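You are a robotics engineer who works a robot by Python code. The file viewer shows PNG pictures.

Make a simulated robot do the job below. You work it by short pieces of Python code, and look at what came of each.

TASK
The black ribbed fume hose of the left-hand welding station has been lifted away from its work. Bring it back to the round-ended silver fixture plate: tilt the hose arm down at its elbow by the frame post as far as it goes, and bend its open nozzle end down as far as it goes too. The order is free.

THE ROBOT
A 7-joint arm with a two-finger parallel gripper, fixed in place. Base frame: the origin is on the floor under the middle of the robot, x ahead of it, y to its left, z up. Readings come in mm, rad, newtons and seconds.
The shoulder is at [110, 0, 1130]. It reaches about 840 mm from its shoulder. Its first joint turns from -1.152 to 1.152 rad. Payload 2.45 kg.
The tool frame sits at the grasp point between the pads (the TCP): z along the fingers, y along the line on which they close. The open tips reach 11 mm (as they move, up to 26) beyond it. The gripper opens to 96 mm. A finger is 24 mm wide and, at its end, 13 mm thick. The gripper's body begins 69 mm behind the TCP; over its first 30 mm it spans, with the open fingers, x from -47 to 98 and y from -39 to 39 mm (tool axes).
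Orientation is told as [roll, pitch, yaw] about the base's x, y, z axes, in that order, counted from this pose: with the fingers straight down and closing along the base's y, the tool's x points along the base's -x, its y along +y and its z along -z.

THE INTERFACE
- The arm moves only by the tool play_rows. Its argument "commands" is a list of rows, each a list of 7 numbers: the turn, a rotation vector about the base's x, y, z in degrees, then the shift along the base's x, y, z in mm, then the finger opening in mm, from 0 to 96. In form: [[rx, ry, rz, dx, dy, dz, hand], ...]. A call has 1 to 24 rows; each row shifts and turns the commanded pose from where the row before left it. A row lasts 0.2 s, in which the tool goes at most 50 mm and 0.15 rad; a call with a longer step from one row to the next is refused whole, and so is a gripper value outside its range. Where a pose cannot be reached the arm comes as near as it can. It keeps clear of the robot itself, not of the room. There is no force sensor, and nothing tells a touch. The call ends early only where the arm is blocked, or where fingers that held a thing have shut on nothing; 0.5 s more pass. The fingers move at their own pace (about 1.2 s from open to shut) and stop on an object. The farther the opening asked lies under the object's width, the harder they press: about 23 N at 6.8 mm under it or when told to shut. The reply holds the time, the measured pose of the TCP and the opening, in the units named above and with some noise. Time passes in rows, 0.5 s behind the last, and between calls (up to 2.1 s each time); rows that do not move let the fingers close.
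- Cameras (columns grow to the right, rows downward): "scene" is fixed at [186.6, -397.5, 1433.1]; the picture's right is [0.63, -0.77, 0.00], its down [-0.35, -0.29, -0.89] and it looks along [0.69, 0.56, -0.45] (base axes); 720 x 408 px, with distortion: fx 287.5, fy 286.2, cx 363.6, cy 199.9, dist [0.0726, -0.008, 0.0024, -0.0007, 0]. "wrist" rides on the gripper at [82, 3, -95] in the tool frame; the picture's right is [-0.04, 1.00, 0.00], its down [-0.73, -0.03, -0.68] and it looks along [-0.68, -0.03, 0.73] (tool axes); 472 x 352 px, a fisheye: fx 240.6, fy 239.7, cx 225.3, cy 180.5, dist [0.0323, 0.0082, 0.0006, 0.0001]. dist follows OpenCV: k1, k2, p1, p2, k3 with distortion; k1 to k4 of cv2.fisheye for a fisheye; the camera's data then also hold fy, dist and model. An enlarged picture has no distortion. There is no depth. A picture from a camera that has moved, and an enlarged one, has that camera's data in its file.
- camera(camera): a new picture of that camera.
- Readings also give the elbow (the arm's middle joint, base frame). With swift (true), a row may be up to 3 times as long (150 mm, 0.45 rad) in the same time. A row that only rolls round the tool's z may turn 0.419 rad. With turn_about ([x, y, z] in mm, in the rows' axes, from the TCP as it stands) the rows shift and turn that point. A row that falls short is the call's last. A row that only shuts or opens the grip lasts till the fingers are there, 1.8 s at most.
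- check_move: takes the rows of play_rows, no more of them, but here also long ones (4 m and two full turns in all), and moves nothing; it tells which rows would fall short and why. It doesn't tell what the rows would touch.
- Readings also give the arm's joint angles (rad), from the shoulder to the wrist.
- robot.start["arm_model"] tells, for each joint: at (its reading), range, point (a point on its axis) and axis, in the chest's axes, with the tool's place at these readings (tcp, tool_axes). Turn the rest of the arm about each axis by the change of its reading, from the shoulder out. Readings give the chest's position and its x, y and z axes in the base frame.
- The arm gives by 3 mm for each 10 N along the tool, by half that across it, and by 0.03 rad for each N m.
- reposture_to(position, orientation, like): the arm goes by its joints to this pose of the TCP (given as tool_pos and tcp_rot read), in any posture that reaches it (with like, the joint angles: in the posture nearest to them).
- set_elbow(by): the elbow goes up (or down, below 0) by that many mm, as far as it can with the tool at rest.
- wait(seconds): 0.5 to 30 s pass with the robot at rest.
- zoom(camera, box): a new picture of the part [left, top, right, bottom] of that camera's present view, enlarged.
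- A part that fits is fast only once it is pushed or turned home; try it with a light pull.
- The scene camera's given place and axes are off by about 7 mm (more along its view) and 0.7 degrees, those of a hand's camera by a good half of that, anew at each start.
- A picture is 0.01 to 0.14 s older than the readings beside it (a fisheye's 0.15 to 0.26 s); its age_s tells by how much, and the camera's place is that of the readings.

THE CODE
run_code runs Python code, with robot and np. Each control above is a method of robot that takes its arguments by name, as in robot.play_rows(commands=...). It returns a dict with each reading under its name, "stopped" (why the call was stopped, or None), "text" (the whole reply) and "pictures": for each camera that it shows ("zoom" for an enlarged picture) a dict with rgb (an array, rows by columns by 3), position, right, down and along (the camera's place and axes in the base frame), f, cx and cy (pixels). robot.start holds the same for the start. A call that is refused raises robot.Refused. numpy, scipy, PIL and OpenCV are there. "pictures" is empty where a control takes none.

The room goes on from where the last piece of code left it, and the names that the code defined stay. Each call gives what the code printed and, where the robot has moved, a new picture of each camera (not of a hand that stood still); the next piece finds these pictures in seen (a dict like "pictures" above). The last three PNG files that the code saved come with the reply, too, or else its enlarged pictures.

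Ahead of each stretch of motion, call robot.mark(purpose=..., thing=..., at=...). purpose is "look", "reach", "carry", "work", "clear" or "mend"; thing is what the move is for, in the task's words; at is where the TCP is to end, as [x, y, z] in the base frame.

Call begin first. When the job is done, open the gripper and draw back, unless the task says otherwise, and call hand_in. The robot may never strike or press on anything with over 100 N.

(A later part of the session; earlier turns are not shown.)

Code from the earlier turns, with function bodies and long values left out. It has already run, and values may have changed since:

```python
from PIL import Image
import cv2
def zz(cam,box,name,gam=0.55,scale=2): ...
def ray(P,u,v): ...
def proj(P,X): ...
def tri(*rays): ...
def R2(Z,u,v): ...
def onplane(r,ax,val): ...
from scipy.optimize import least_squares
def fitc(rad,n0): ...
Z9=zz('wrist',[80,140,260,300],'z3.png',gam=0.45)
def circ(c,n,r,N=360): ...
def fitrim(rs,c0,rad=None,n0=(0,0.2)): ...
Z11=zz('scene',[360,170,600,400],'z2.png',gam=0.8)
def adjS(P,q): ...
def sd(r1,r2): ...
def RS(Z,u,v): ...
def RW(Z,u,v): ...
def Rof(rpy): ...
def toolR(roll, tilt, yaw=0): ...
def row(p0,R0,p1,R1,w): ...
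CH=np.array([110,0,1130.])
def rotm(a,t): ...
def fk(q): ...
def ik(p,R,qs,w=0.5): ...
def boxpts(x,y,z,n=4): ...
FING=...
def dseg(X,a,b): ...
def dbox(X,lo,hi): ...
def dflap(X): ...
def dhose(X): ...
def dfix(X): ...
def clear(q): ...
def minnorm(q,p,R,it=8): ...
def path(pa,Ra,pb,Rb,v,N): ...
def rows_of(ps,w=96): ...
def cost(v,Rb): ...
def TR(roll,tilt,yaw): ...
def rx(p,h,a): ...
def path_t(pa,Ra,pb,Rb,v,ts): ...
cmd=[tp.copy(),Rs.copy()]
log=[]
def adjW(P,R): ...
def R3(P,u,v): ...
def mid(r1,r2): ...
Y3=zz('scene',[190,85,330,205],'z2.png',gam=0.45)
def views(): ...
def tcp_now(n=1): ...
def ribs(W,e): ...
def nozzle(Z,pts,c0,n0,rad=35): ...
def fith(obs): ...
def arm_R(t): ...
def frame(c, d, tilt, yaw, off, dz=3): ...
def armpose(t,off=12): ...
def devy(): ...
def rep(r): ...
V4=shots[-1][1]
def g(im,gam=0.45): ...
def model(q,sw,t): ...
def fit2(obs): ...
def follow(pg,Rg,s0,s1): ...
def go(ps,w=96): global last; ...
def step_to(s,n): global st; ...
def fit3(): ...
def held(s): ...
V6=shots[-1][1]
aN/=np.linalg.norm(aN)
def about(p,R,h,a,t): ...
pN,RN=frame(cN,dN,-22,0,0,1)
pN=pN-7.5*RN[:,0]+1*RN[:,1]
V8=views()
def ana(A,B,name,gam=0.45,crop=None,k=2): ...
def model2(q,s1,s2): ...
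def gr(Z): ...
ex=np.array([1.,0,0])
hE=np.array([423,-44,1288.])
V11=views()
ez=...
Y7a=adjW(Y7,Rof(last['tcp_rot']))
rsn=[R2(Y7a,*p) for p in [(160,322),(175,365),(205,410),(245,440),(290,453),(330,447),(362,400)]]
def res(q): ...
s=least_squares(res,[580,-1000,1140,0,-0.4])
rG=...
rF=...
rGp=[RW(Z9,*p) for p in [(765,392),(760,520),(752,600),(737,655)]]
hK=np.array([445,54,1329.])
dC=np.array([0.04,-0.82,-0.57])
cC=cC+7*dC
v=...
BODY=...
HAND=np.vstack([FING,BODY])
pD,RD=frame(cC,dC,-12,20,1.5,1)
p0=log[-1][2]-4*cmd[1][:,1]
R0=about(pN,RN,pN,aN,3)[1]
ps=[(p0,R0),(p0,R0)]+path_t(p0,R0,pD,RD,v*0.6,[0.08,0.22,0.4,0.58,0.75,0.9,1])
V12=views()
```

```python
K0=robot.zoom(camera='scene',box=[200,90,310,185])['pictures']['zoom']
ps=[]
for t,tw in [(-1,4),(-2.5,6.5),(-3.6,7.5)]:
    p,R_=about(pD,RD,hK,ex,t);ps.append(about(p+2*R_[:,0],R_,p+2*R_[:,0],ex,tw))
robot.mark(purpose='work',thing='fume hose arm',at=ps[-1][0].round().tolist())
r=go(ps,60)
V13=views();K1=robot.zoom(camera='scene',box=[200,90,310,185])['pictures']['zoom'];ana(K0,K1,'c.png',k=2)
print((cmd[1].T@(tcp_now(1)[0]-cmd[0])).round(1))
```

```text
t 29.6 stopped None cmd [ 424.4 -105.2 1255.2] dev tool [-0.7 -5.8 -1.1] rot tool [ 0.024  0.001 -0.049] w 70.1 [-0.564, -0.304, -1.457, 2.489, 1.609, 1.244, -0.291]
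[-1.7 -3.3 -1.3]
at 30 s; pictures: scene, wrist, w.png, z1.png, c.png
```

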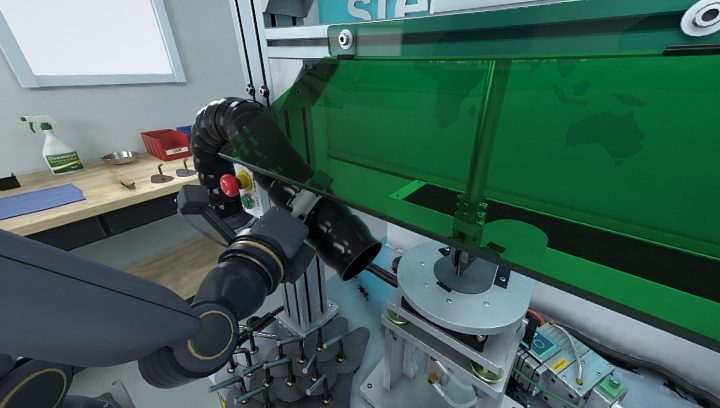

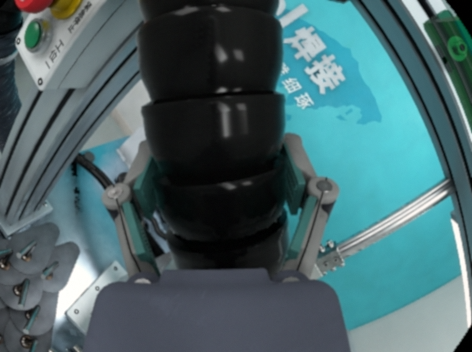

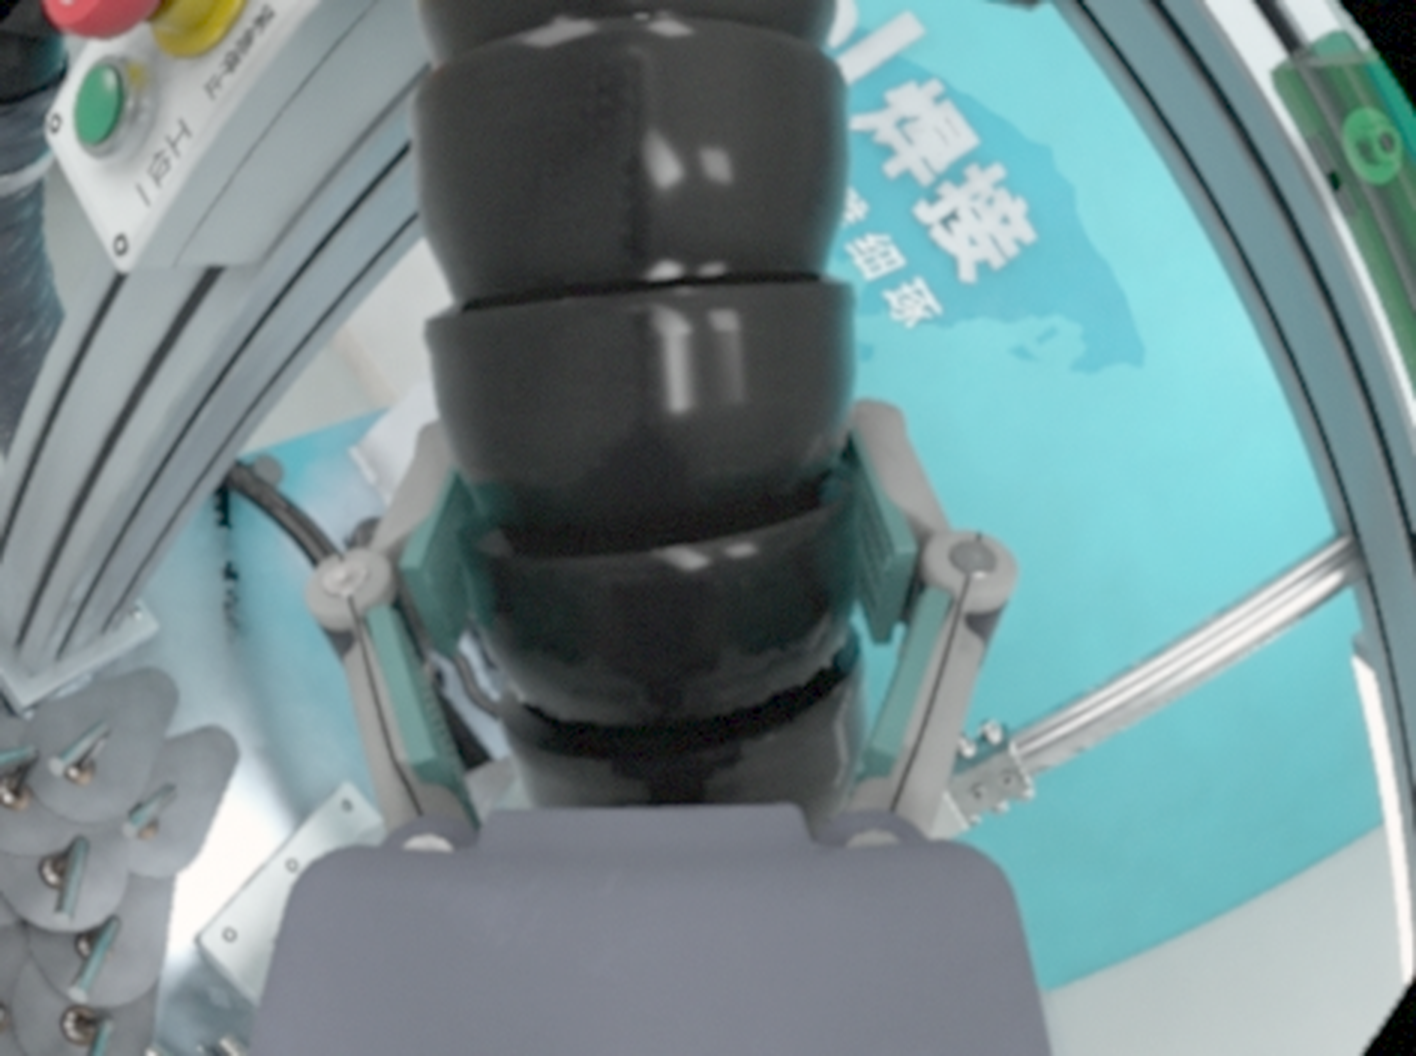

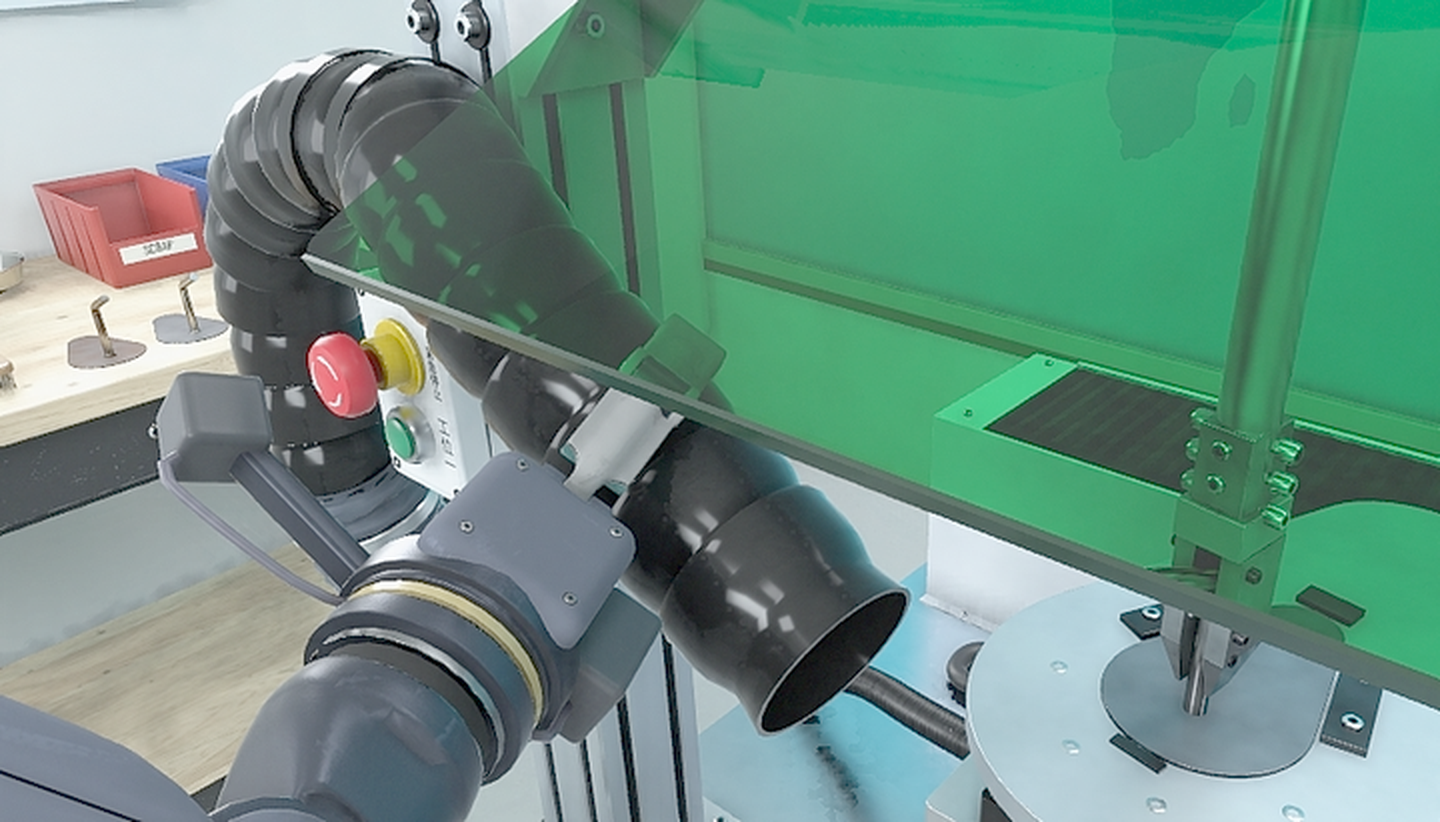

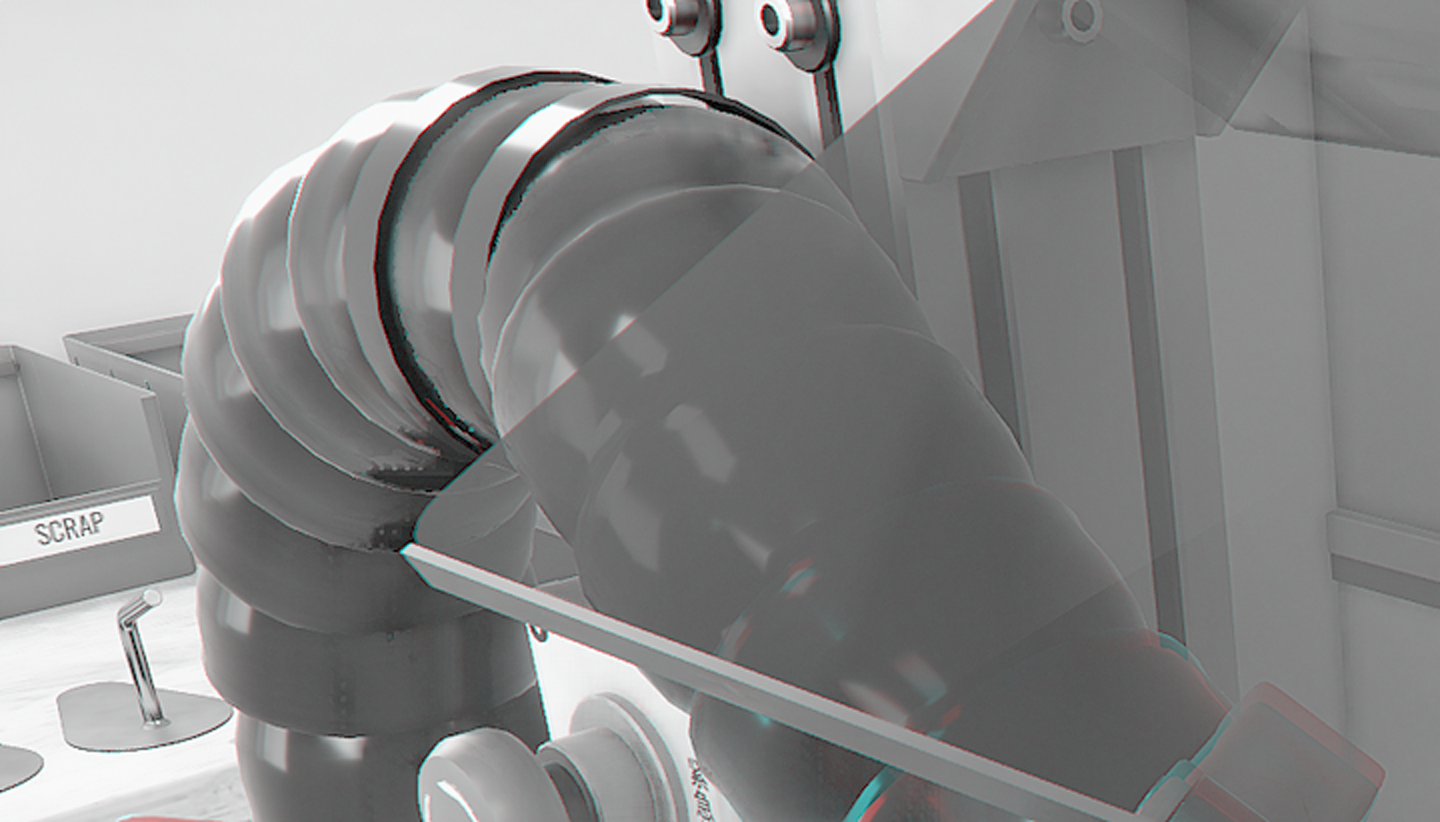

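```python
hK=np.array([445,50,1329.]);aK=np.array([0.01,0.03,1.]);aK/=np.linalg.norm(aK)
pS,RS_=about(pD+1.0*RD[:,0],RD,hE,aN,1.2)
def sw(t): return about(pS,RS_,hK,aK,t)
ps=[sw(t) for t in (0.8,3,6,9,12,14)]
print([(int(dflap(p+HAND@R.T).min()),int(dfix(p+HAND@R.T).min())) for p,R in [sw(t) for t in range(0,41,4)]])
robot.mark(purpose='work',thing='fume hose arm',at=ps[-1][0].round().tolist())
r=go(ps,60);i0=len(log)-1
V14=views()
print((cmd[1].T@(tcp_now(1)[0]-cmd[0])).round(1))
```

```text
[(34, 61), (27, 56), (21, 50), (21, 45), (22, 39), (24, 34), (30, 29), (37, 24), (43, 21), (50, 18), (58, 15)]
t 31.1 stopped None cmd [ 461.1 -100.3 1243.2] dev tool [ 1.1  5.7 -3.2] rot tool [-0.019  0.003 -0.003] w 70.1 [-1.1, -0.564, -1.775, 2.258, 1.379, 1.1, -0.178]
[ 0.   7.9 -1.9]
at 31 s; pictures: scene, wrist, w.png, z1.png
```

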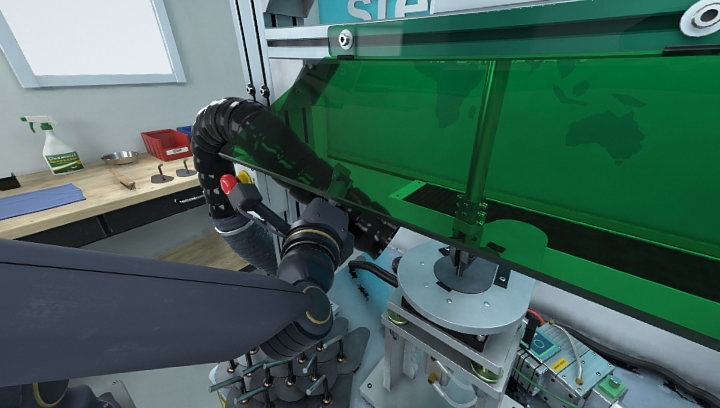

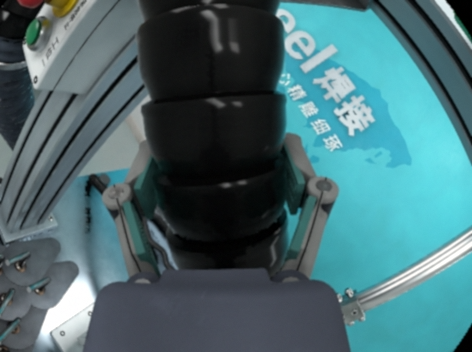

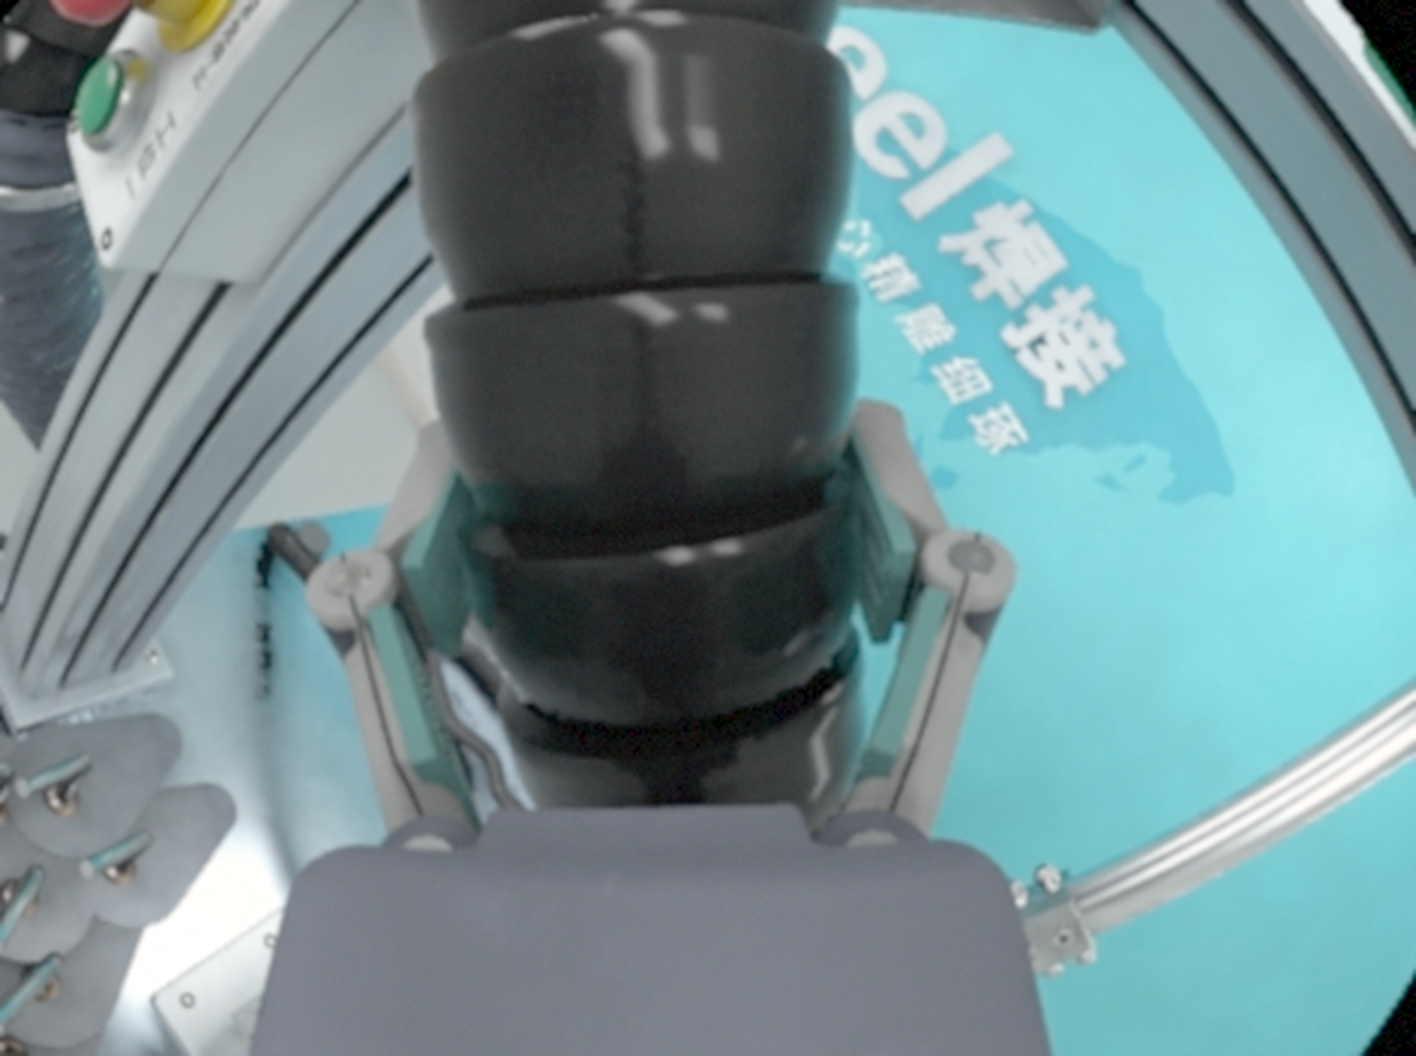

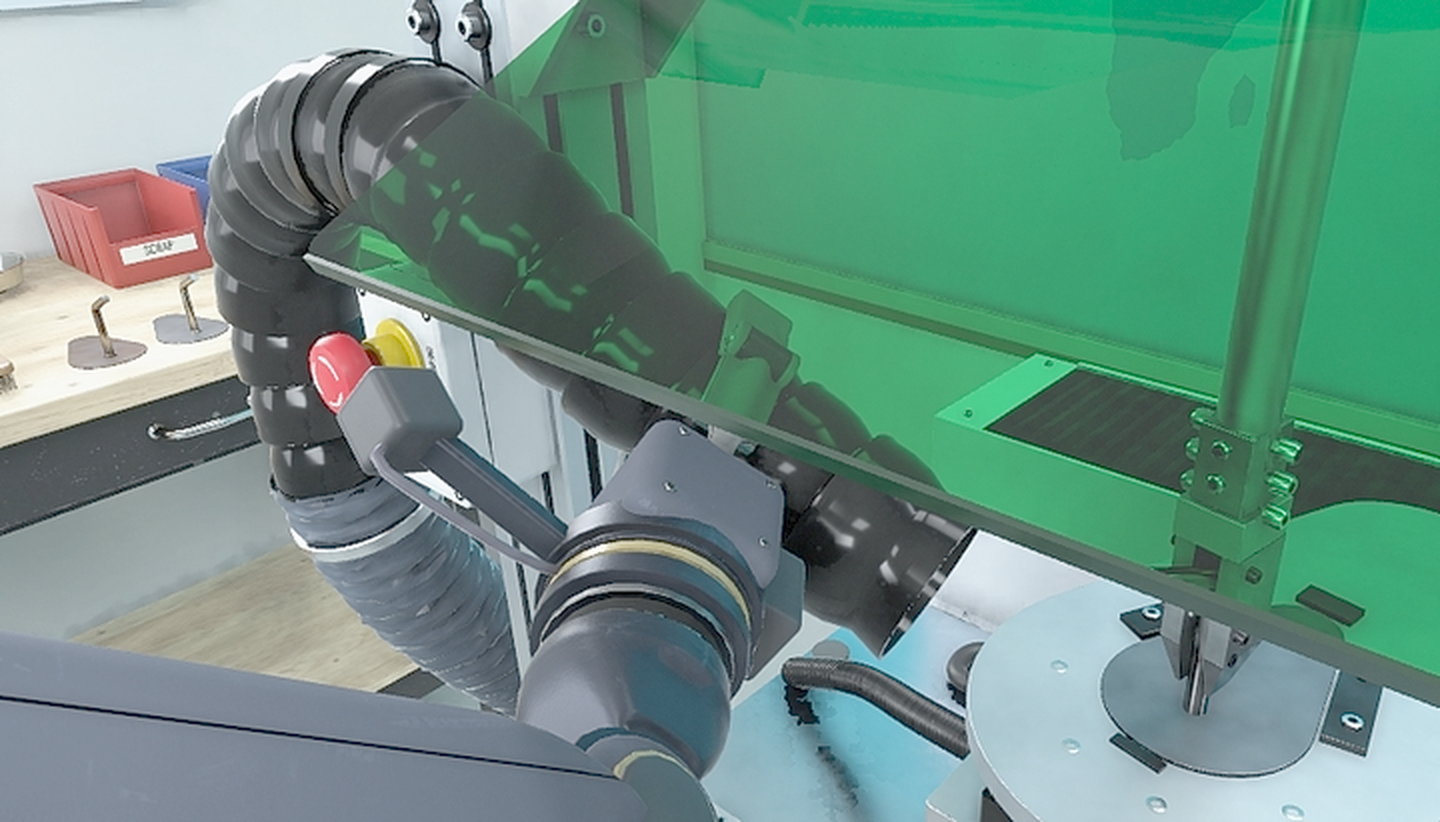

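```python
print(log[-3][2],log[-1][2],'world dev',log[-1][2]-cmd[0],tcp_now(1)[0]-cmd[0],last['elbow'])
r12=ribs(V12[0],{'E':[(437,85),(888,90)],'D':[(437,310),(877,305)],'C':[(462,522),(855,500)]})
r14=ribs(V14[0],{'E':[(410,108),(852,72)],'D':[(424,322),(860,287)],'C':[(462,535),(857,490)]})
def nozpts(V,a,b,rad=34.3):
    m,h=mid(R2(V[1],*a),R2(V[1],*b));return (m[0]+m[1]*rad/np.sin(h)).round(1),m
print(nozpts(V12,(899,611),(752,742))[0],nozpts(V14,(976,530),(884,656))[0])
N0=nozpts(V12,(899,611),(752,742))[0]
for t in (12,13,14,15): print(t,about(N0,np.eye(3),hK,ez,t)[0].round(1),proj(V14[1],about(N0,np.eye(3),hK,ez,t)[0])*2+.5)
```

```text
[ 424.3 -100.8 1245.7] [ 460.  -104.5 1248.2] world dev [-1.145 -4.167  4.984] [ 1.2   -5.139  6.13 ] [54.0, -174.5, 1402.1]
E [ 423.   -40.5 1292.8]
D [ 423.1  -70.3 1269.4]
C [ 427.2 -100.3 1245.8]
E [ 446.1  -43.8 1293.8]
D [ 453.2  -73.5 1272. ]
C [ 463.5 -103.4 1249.8]
[ 423.4 -200.7 1184.9] [ 522.4 -177.8 1155.7]
12 [ 476.  -199.7 1184.9] [[911.128 605.429]]
13 [ 480.3 -199.1 1184.9] [[916.422 599.758]]
14 [ 484.7 -198.5 1184.9] [[921.46  594.117]]
15 [ 489.  -197.7 1184.9] [[926.245 588.509]]
at 31 s; pictures: none, as the robot has not moved
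```

```python
aK=ez.copy();hK=np.array([447,50,1329.])
pS,RS_=about(pD+1.0*RD[:,0],RD,hE,aN,1.0);pS,RS_=about(pS,RS_,pS,aN,5.5)
tc=14;sh2=[]
robot.mark(purpose='work',thing='fume hose arm',at=sw(24)[0].round().tolist())
def dv(): return cmd[1].T@(np.array(last['tool_pos'])-cmd[0])
while tc<22:
    r=go([sw(tc+2.2),sw(tc+4.5)],60)
    if not r: break
    tc+=4.5;V=views();sh2.append((tc,V));print(last['elbow'])
    if r['stopped'] or dv()[2]<-5 or np.linalg.norm(dv())>8: break
print(tc)
```

```text
NOT RUN would fall short: row 1, 2 (row 1: the arm would meet the robot's body; short by 5.0 mm and 0.087 rad; another posture of the arm reaches the last pose)
14
at 31 s; pictures: scene, wrist
```

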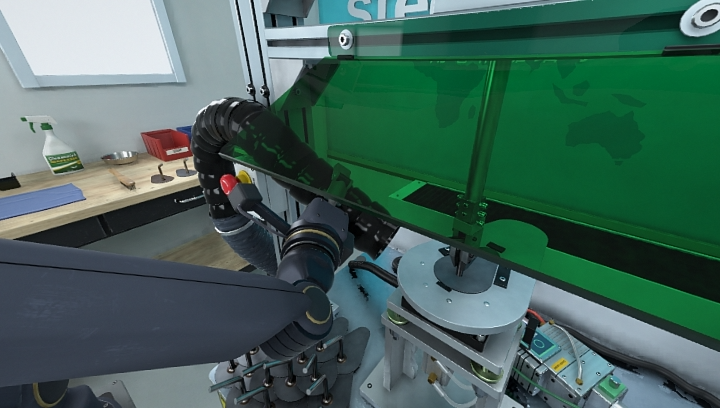

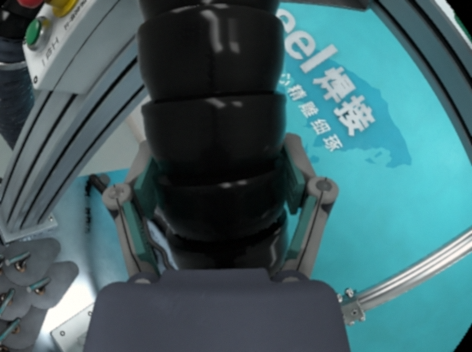

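```python
def sw2(t,k):
    p,R_=sw(t);return about(p,R_,p,R_[:,1],-k*(t-14))
for k in (0,0.7,1.0,1.5):
    ps=[sw2(t,k) for t in (16.2,18.5,21,23,25,27.5,30,32,35)]
    print(k,[int(dflap(p+HAND@R.T).min()) for p,R in ps],[int(dfix(p+HAND@R.T).min()) for p,R in ps],robot.check_move(commands=rows_of([tuple(cmd)]+ps,60))['text'])
q=np.array(last['joint angles'])
for j1 in (-1.1,-0.8,-0.5,-0.2,0.2,0.6):
    qs=q.copy();qs[0]=j1;qq,e=ik(cmd[0],cmd[1],qs,w=np.array([20,.1,.1,.1,.1,.1,.1]));print(qq,round(e,2),fk(qq)[2][3].round())
```

```text
0 [23, 24, 27, 31, 34, 38, 43, 46, 52] [36, 33, 30, 27, 25, 22, 20, 19, 17] would fall short: row 1, 2, 3, 4, 5, 6, 7, 8, 9 (row 1: the arm would meet the robot's body; short by 5.0 mm and 0.087 rad; another posture of the arm reaches the last pose)
0.7 [21, 19, 21, 22, 24, 25, 27, 29, 31] [36, 33, 29, 26, 24, 21, 19, 18, 16] would fall short: row 1, 2, 3, 4, 5, 6, 7, 8, 9 (row 1: the arm would meet the robot's body; short by 5.0 mm and 0.07 rad; another posture of the arm reaches the last pose)
1.0 [20, 18, 18, 19, 20, 20, 21, 21, 22] [36, 32, 29, 26, 23, 20, 19, 17, 15] would fall short: row 1, 2, 3, 4, 5, 6, 7, 8, 9 (row 1: the arm would meet the robot's body; short by 4.0 mm and 0.052 rad; another posture of the arm reaches the last pose)
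1.5 [18, 15, 14, 13, 12, 11, 11, 11, 11] [36, 32, 28, 25, 22, 20, 18, 17, 15] would fall short: row 6, 7, 9 (row 6: joint 1 at its end (1 is at the shoulder); short by 3.0 mm and 0.017 rad; another posture of the arm reaches the last pose)
[-1.1   -0.595 -1.753  2.262  1.352  1.057 -0.17 ] 0.0 [  51. -177. 1394.]
[-1.06  -0.862 -1.571  2.264  1.173  0.782 -0.06 ] 0.55 [  15. -227. 1340.]
[-1.057 -0.857 -1.571  2.265  1.176  0.786 -0.061] 1.18 [  14. -226. 1341.]
[-1.053 -0.852 -1.571  2.266  1.179  0.79  -0.062] 1.83 [  14. -225. 1342.]
[ 0.2    0.257 -0.79   2.262  1.665  1.81  -0.217] 0.0 [ 205.  -39. 1437.]
[-1.044 -0.839 -1.571  2.27   1.189  0.801 -0.065] 3.58 [  13. -221. 1346.]
at 31 s; pictures: scene, wrist
```

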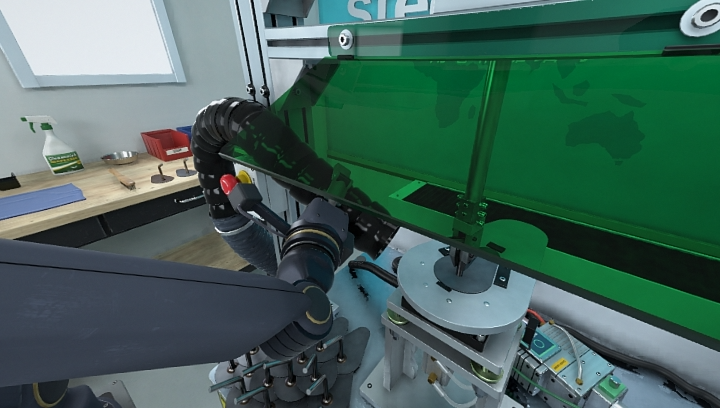

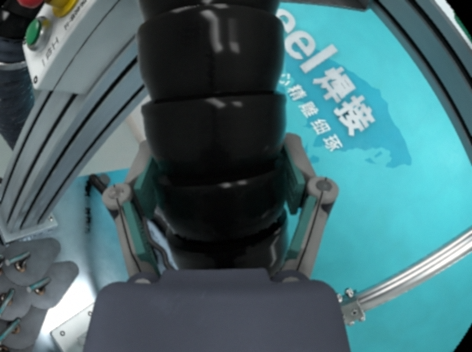

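```python
def j1best(W):
    s=least_squares(lambda x:fk(np.array([x[0],x[1],-1.571,x[2],0,0,0]))[2][5]-W,[-1.05,-0.85,2.26]);return s.x[0]
th_=np.linspace(0,2*np.pi,16,endpoint=False)
RING=np.vstack([np.c_[r_*np.cos(th_),r_*np.sin(th_),np.full(16,z_)] for r_,z_ in [(42,-135),(42,-155),(38,-185),(45,-216)]])
FINGc=np.vstack([boxpts((-12,12),(s*35,s*49),(-18,19),3) for s in (1,-1)]+[boxpts((-14,14),(s*38,s*58),(-36,-20),2) for s in (1,-1)])
BODY2=np.vstack([boxpts((-35,35),(-36,36),(-135,-69),5),boxpts((-56,-35),(-24,24),(-130,-85)),boxpts((68,108),(-16,18),(-125,-82)),boxpts((40,100),(-10,12),(-150,-120))])
HC=np.vstack([FINGc,BODY2,RING])
def sw3(t,a,b):
    p,R_=sw(t);d=about(pD,np.eye(3),hK,aK,t)[1]@dC;p,R_=about(p,R_,p,R_[:,1],-a);return about(p,R_,p,d/np.linalg.norm(d),b)
print('now',j1best(cmd[0]-216.6*cmd[1][:,2]),dflap(cmd[0]+HC@cmd[1].T).min())
for t in (18.5,23,28,34,40):
    print('t',t)
    for b in (-8,0,8):
        o=[]
        for a in (0,6,12,18,24,32,40):
            p,R_=sw3(t,a,b);D=dflap(p+HC@R_.T);o.append(f"a{a}: {j1best(p-216.6*R_[:,2]):.2f}/{D.min():.0f}")
        print('  b',b,' '.join(o),HC[D.argmin()].round())
```

```text
now -1.063042956715244 21.6518345280946
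t 18.5
  b -8 a0: -1.19/15 a6: -1.12/7 a12: -1.04/0 a18: -0.91/0 a24: -0.73/0 a32: -0.78/0 a40: -0.85/0 [ -15.   35. -185.]
  b 0 a0: -1.17/25 a6: -1.11/16 a12: -1.02/10 a18: -0.89/5 a24: -0.73/1 a32: -0.78/7 a40: -0.85/3 [  15.   35. -185.]
  b 8 a0: -1.17/39 a6: -1.11/30 a12: -1.04/21 a18: -0.93/16 a24: -0.74/18 a32: -0.80/19 a40: -0.88/21 [  30.   30. -155.]
t 23
  b -8 a0: -1.28/23 a6: -1.22/15 a12: -1.16/6 a18: -1.07/0 a24: -0.93/0 a32: -0.80/2 a40: -0.86/0 [  38.    0. -185.]
  b 0 a0: -1.26/31 a6: -1.20/23 a12: -1.13/16 a18: -1.05/8 a24: -0.89/2 a32: -0.79/9 a40: -0.86/0 [  27.   27. -185.]
  b 8 a0: -1.25/43 a6: -1.20/33 a12: -1.13/25 a18: -1.05/19 a24: -0.91/12 a32: -0.80/18 a40: -0.87/16 [  27.   27. -185.]
t 28
  b -8 a0: -1.38/32 a6: -1.33/23 a12: -1.27/14 a18: -1.21/7 a24: -1.13/1 a32: -0.90/0 a40: -0.87/0 [ -17.   42. -216.]
  b 0 a0: -1.35/40 a6: -1.30/31 a12: -1.24/24 a18: -1.17/15 a24: -1.09/9 a32: -0.81/0 a40: -0.87/1 [   0.   45. -216.]
  b 8 a0: -1.34/50 a6: -1.28/41 a12: -1.23/32 a18: -1.16/25 a24: -1.08/18 a32: -0.82/15 a40: -0.87/11 [  17.   42. -216.]
t 34
  b -8 a0: -1.50/43 a6: -1.45/34 a12: -1.40/25 a18: -1.34/16 a24: -1.28/10 a32: -1.18/0 a40: -0.86/0 [   0.   45. -216.]
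  b 0 a0: -1.46/51 a6: -1.41/41 a12: -1.36/33 a18: -1.30/25 a24: -1.24/17 a32: -1.13/8 a40: -0.88/0 [  45.    0. -216.]
  b 8 a0: -1.44/60 a6: -1.39/50 a12: -1.33/41 a18: -1.28/34 a24: -1.22/26 a32: -1.11/17 a40: -0.88/3 [  32.   32. -216.]
t 40
  b -8 a0: -1.61/54 a6: -1.56/44 a12: -1.52/36 a18: -1.47/27 a24: -1.42/19 a32: -1.34/9 a40: -1.25/0 [  45.    0. -216.]
  b 0 a0: -1.57/62 a6: -1.52/51 a12: -1.47/43 a18: -1.42/35 a24: -1.37/26 a32: -1.29/18 a40: -1.18/3 [  42.   17. -216.]
  b 8 a0: -1.54/71 a6: -1.49/60 a12: -1.44/51 a18: -1.39/43 a24: -1.34/35 a32: -1.26/25 a40: -1.14/14 [  42.   17. -216.]
at 31 s; pictures: none, as the robot has not moved
```

```python
def sw4(t): return sw3(t,np.interp(t,[14,18.5,23,28,34],[1,13,19,26,34]),np.interp(t,[14,18.5,23,34],[0,7,8,9]))
while tc<22:
    ps=[sw4(tc+d) for d in (1.5,3,4.5)];print([int(dflap(p+HC@R.T).min()) for p,R in ps])
    r=go(ps,60)
    if not r: break
    tc+=4.5;V=views();sh2.append((tc,V));print(last['elbow'],log[-1][2]-cmd[0])
    if r['stopped'] or dv()[2]<-5 or np.linalg.norm(dv())>8: break
print(tc)
```

```text
[20, 19, 17]
t 32.2 stopped None cmd [ 473.7  -99.5 1243.8] dev tool [ 3.   0.6 -0.8] rot tool [ 0.028  0.019 -0.016] w 70.8 [-1.025, -0.56, -1.646, 2.34, 1.539, 0.946, -0.232]
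[44.2, -162.6, 1405.1] [-1.798  1.165  2.336]
[17, 17, 18]
t 33.2 stopped None cmd [ 485.3  -96.9 1243.8] dev tool [ 4.1  1.  -1.2] rot tool [ 0.025  0.028 -0.02 ] w 70.8 [-1.047, -0.522, -1.634, 2.311, 1.543, 0.909, -0.192]
[51.5, -153.3, 1409.3] [-2.243  1.51   3.436]
23.0
at 33 s; pictures: scene, wrist, w.png, z1.png
```

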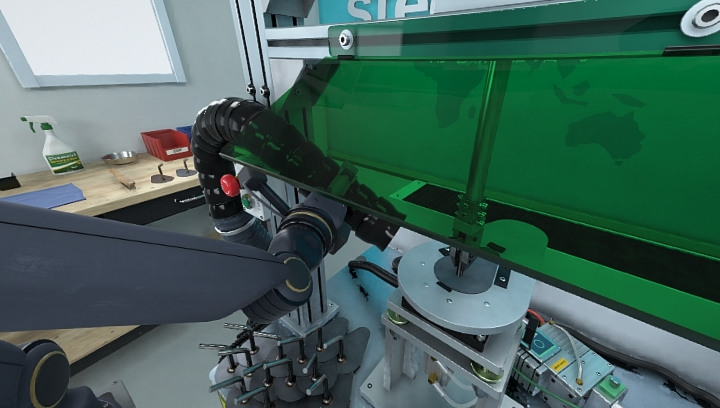

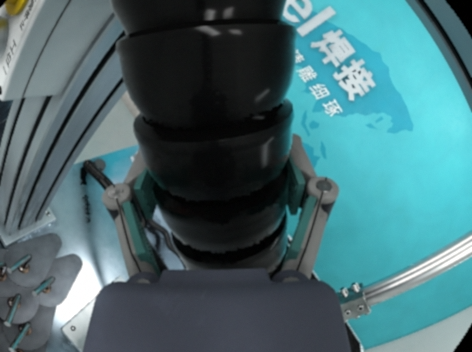

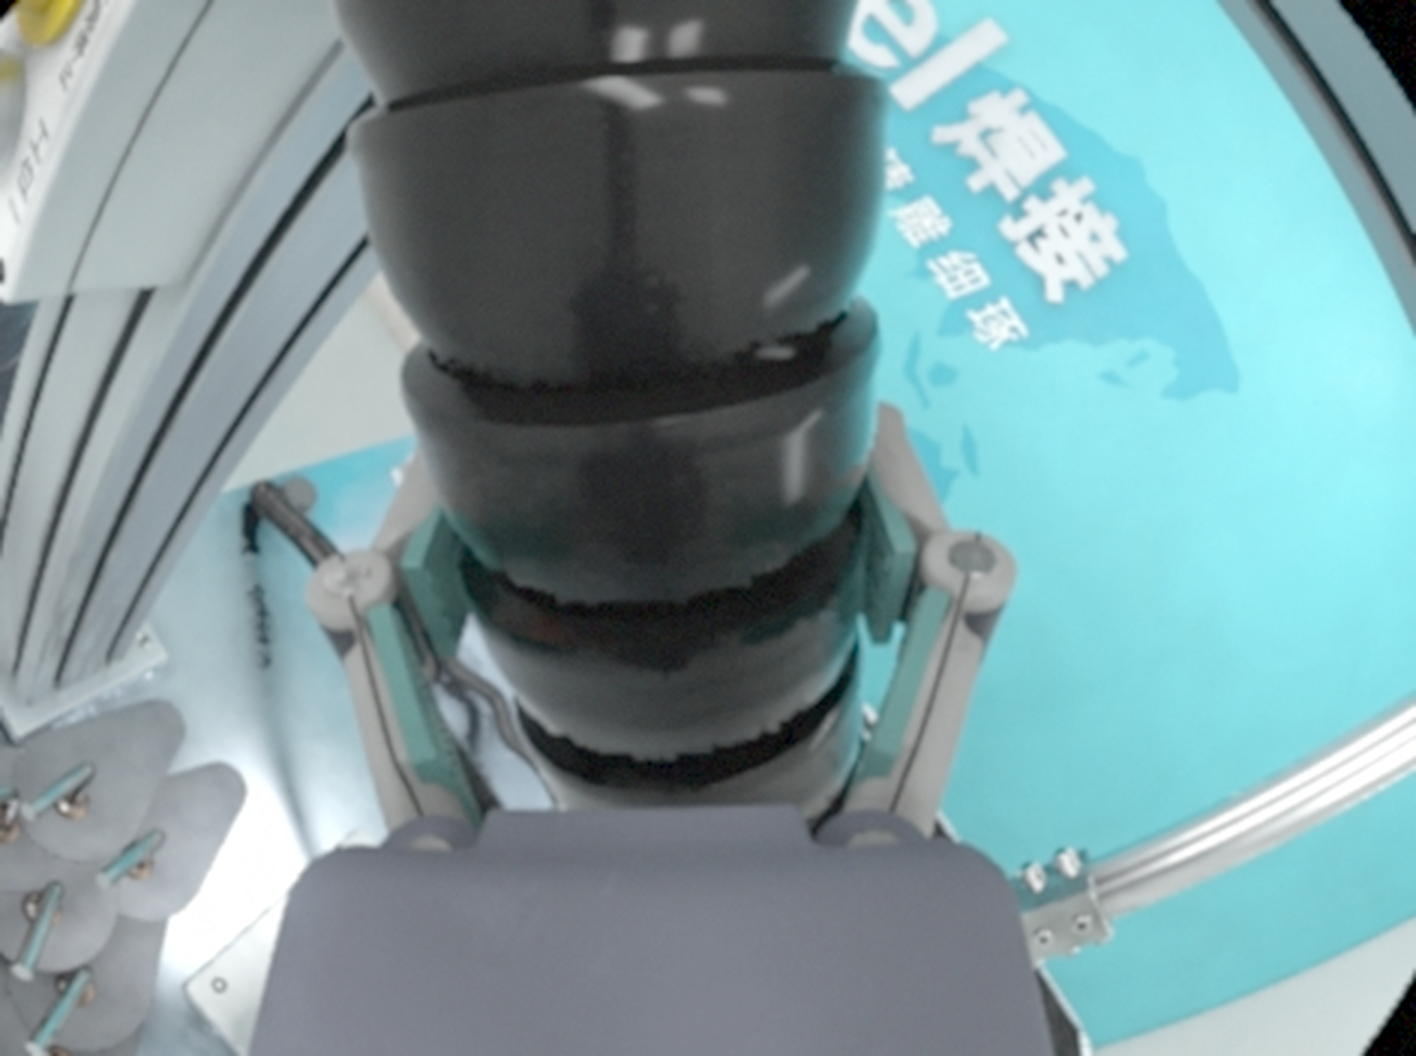

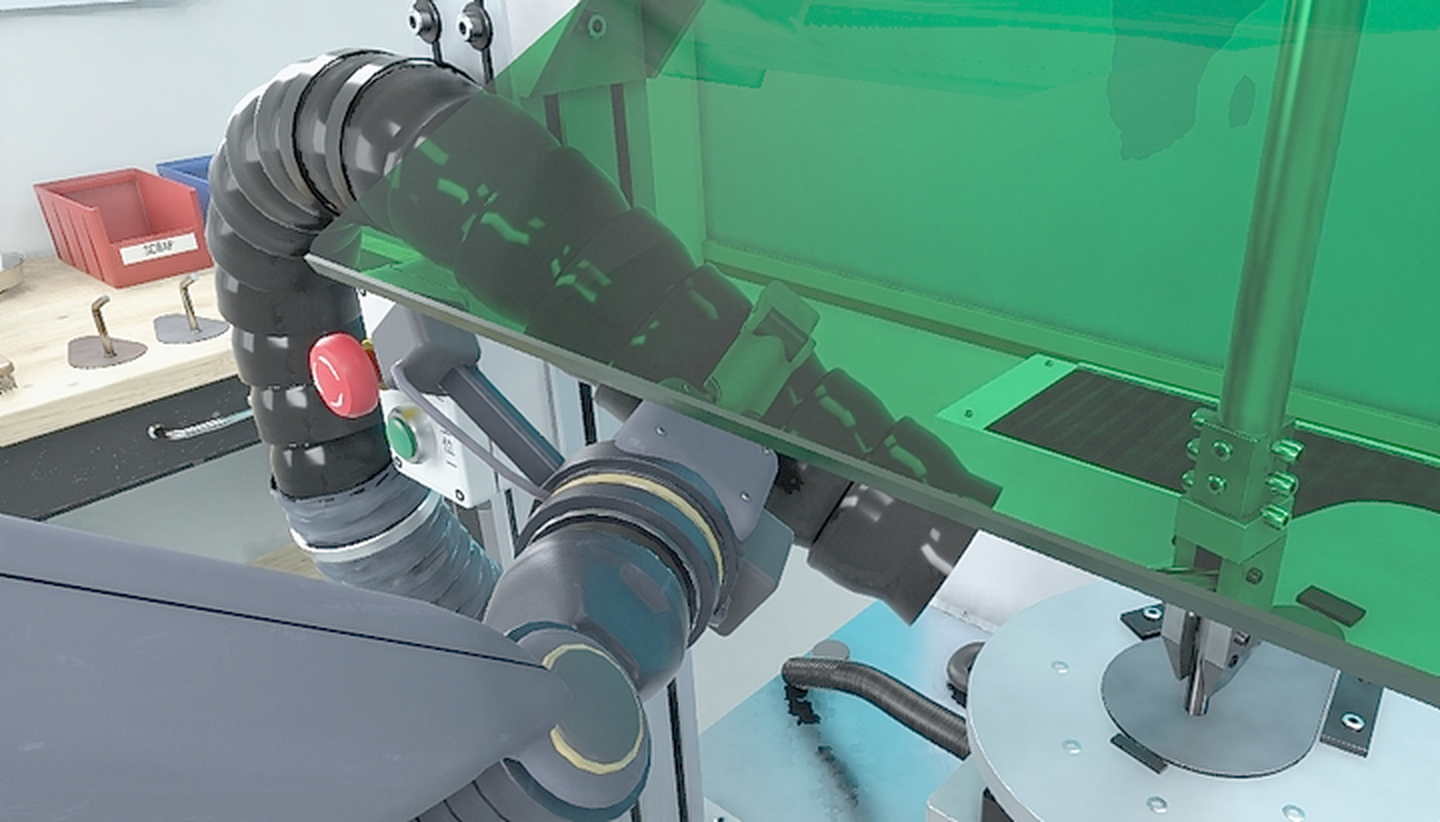

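```python
def sw5(t):
    p,R_=sw4(t);return p+2.5*R_[:,0]-1.0*R_[:,1],R_
robot.mark(purpose='work',thing='fume hose arm',at=sw5(32)[0].round().tolist())
while tc<31:
    ps=[sw5(tc+d) for d in (2.25,4.5)];print([(int(dflap(p+HC@R.T).min()),int(dfix(p+HC@R.T).min())) for p,R in ps])
    r=go(ps,60)
    if not r: break
    tc+=4.5;V=views();sh2.append((tc,V));print(last['elbow'],log[-1][2]-cmd[0],'moved',np.linalg.norm(log[-1][2]-log[-2][2]))
    if r['stopped'] or dv()[2]<-4 or np.linalg.norm(dv())>7: break
print(tc)
ana(sh2[-2][1][1],sh2[-1][1][1],'c.png',crop=(100,10,550,390),k=3)
```

```text
[(15, 18), (14, 16)]
t 33.9 stopped None cmd [ 495.6  -91.2 1244.6] dev tool [ 1.9  1.6 -1.3] rot tool [ 0.018  0.012 -0.021] w 70.8 [-1.026, -0.452, -1.585, 2.288, 1.546, 0.867, -0.12]
[58.1, -135.5, 1417.6] [-1.19  -0.217  2.558] moved 11.987076374162257
[(14, 15), (15, 13)]
t 34.6 stopped None cmd [ 506.7  -86.8 1244.6] dev tool [ 1.4  1.  -3.7] rot tool [ 0.014  0.013 -0.021] w 70.8 [-1.026, -0.4, -1.559, 2.26, 1.534, 0.834, -0.059]
[68.7, -120.3, 1425.0] [-3.249 -1.299  2.08 ] moved 9.692780818733109
32.0
at 35 s; pictures: scene, wrist, w.png, z1.png, c.png
```

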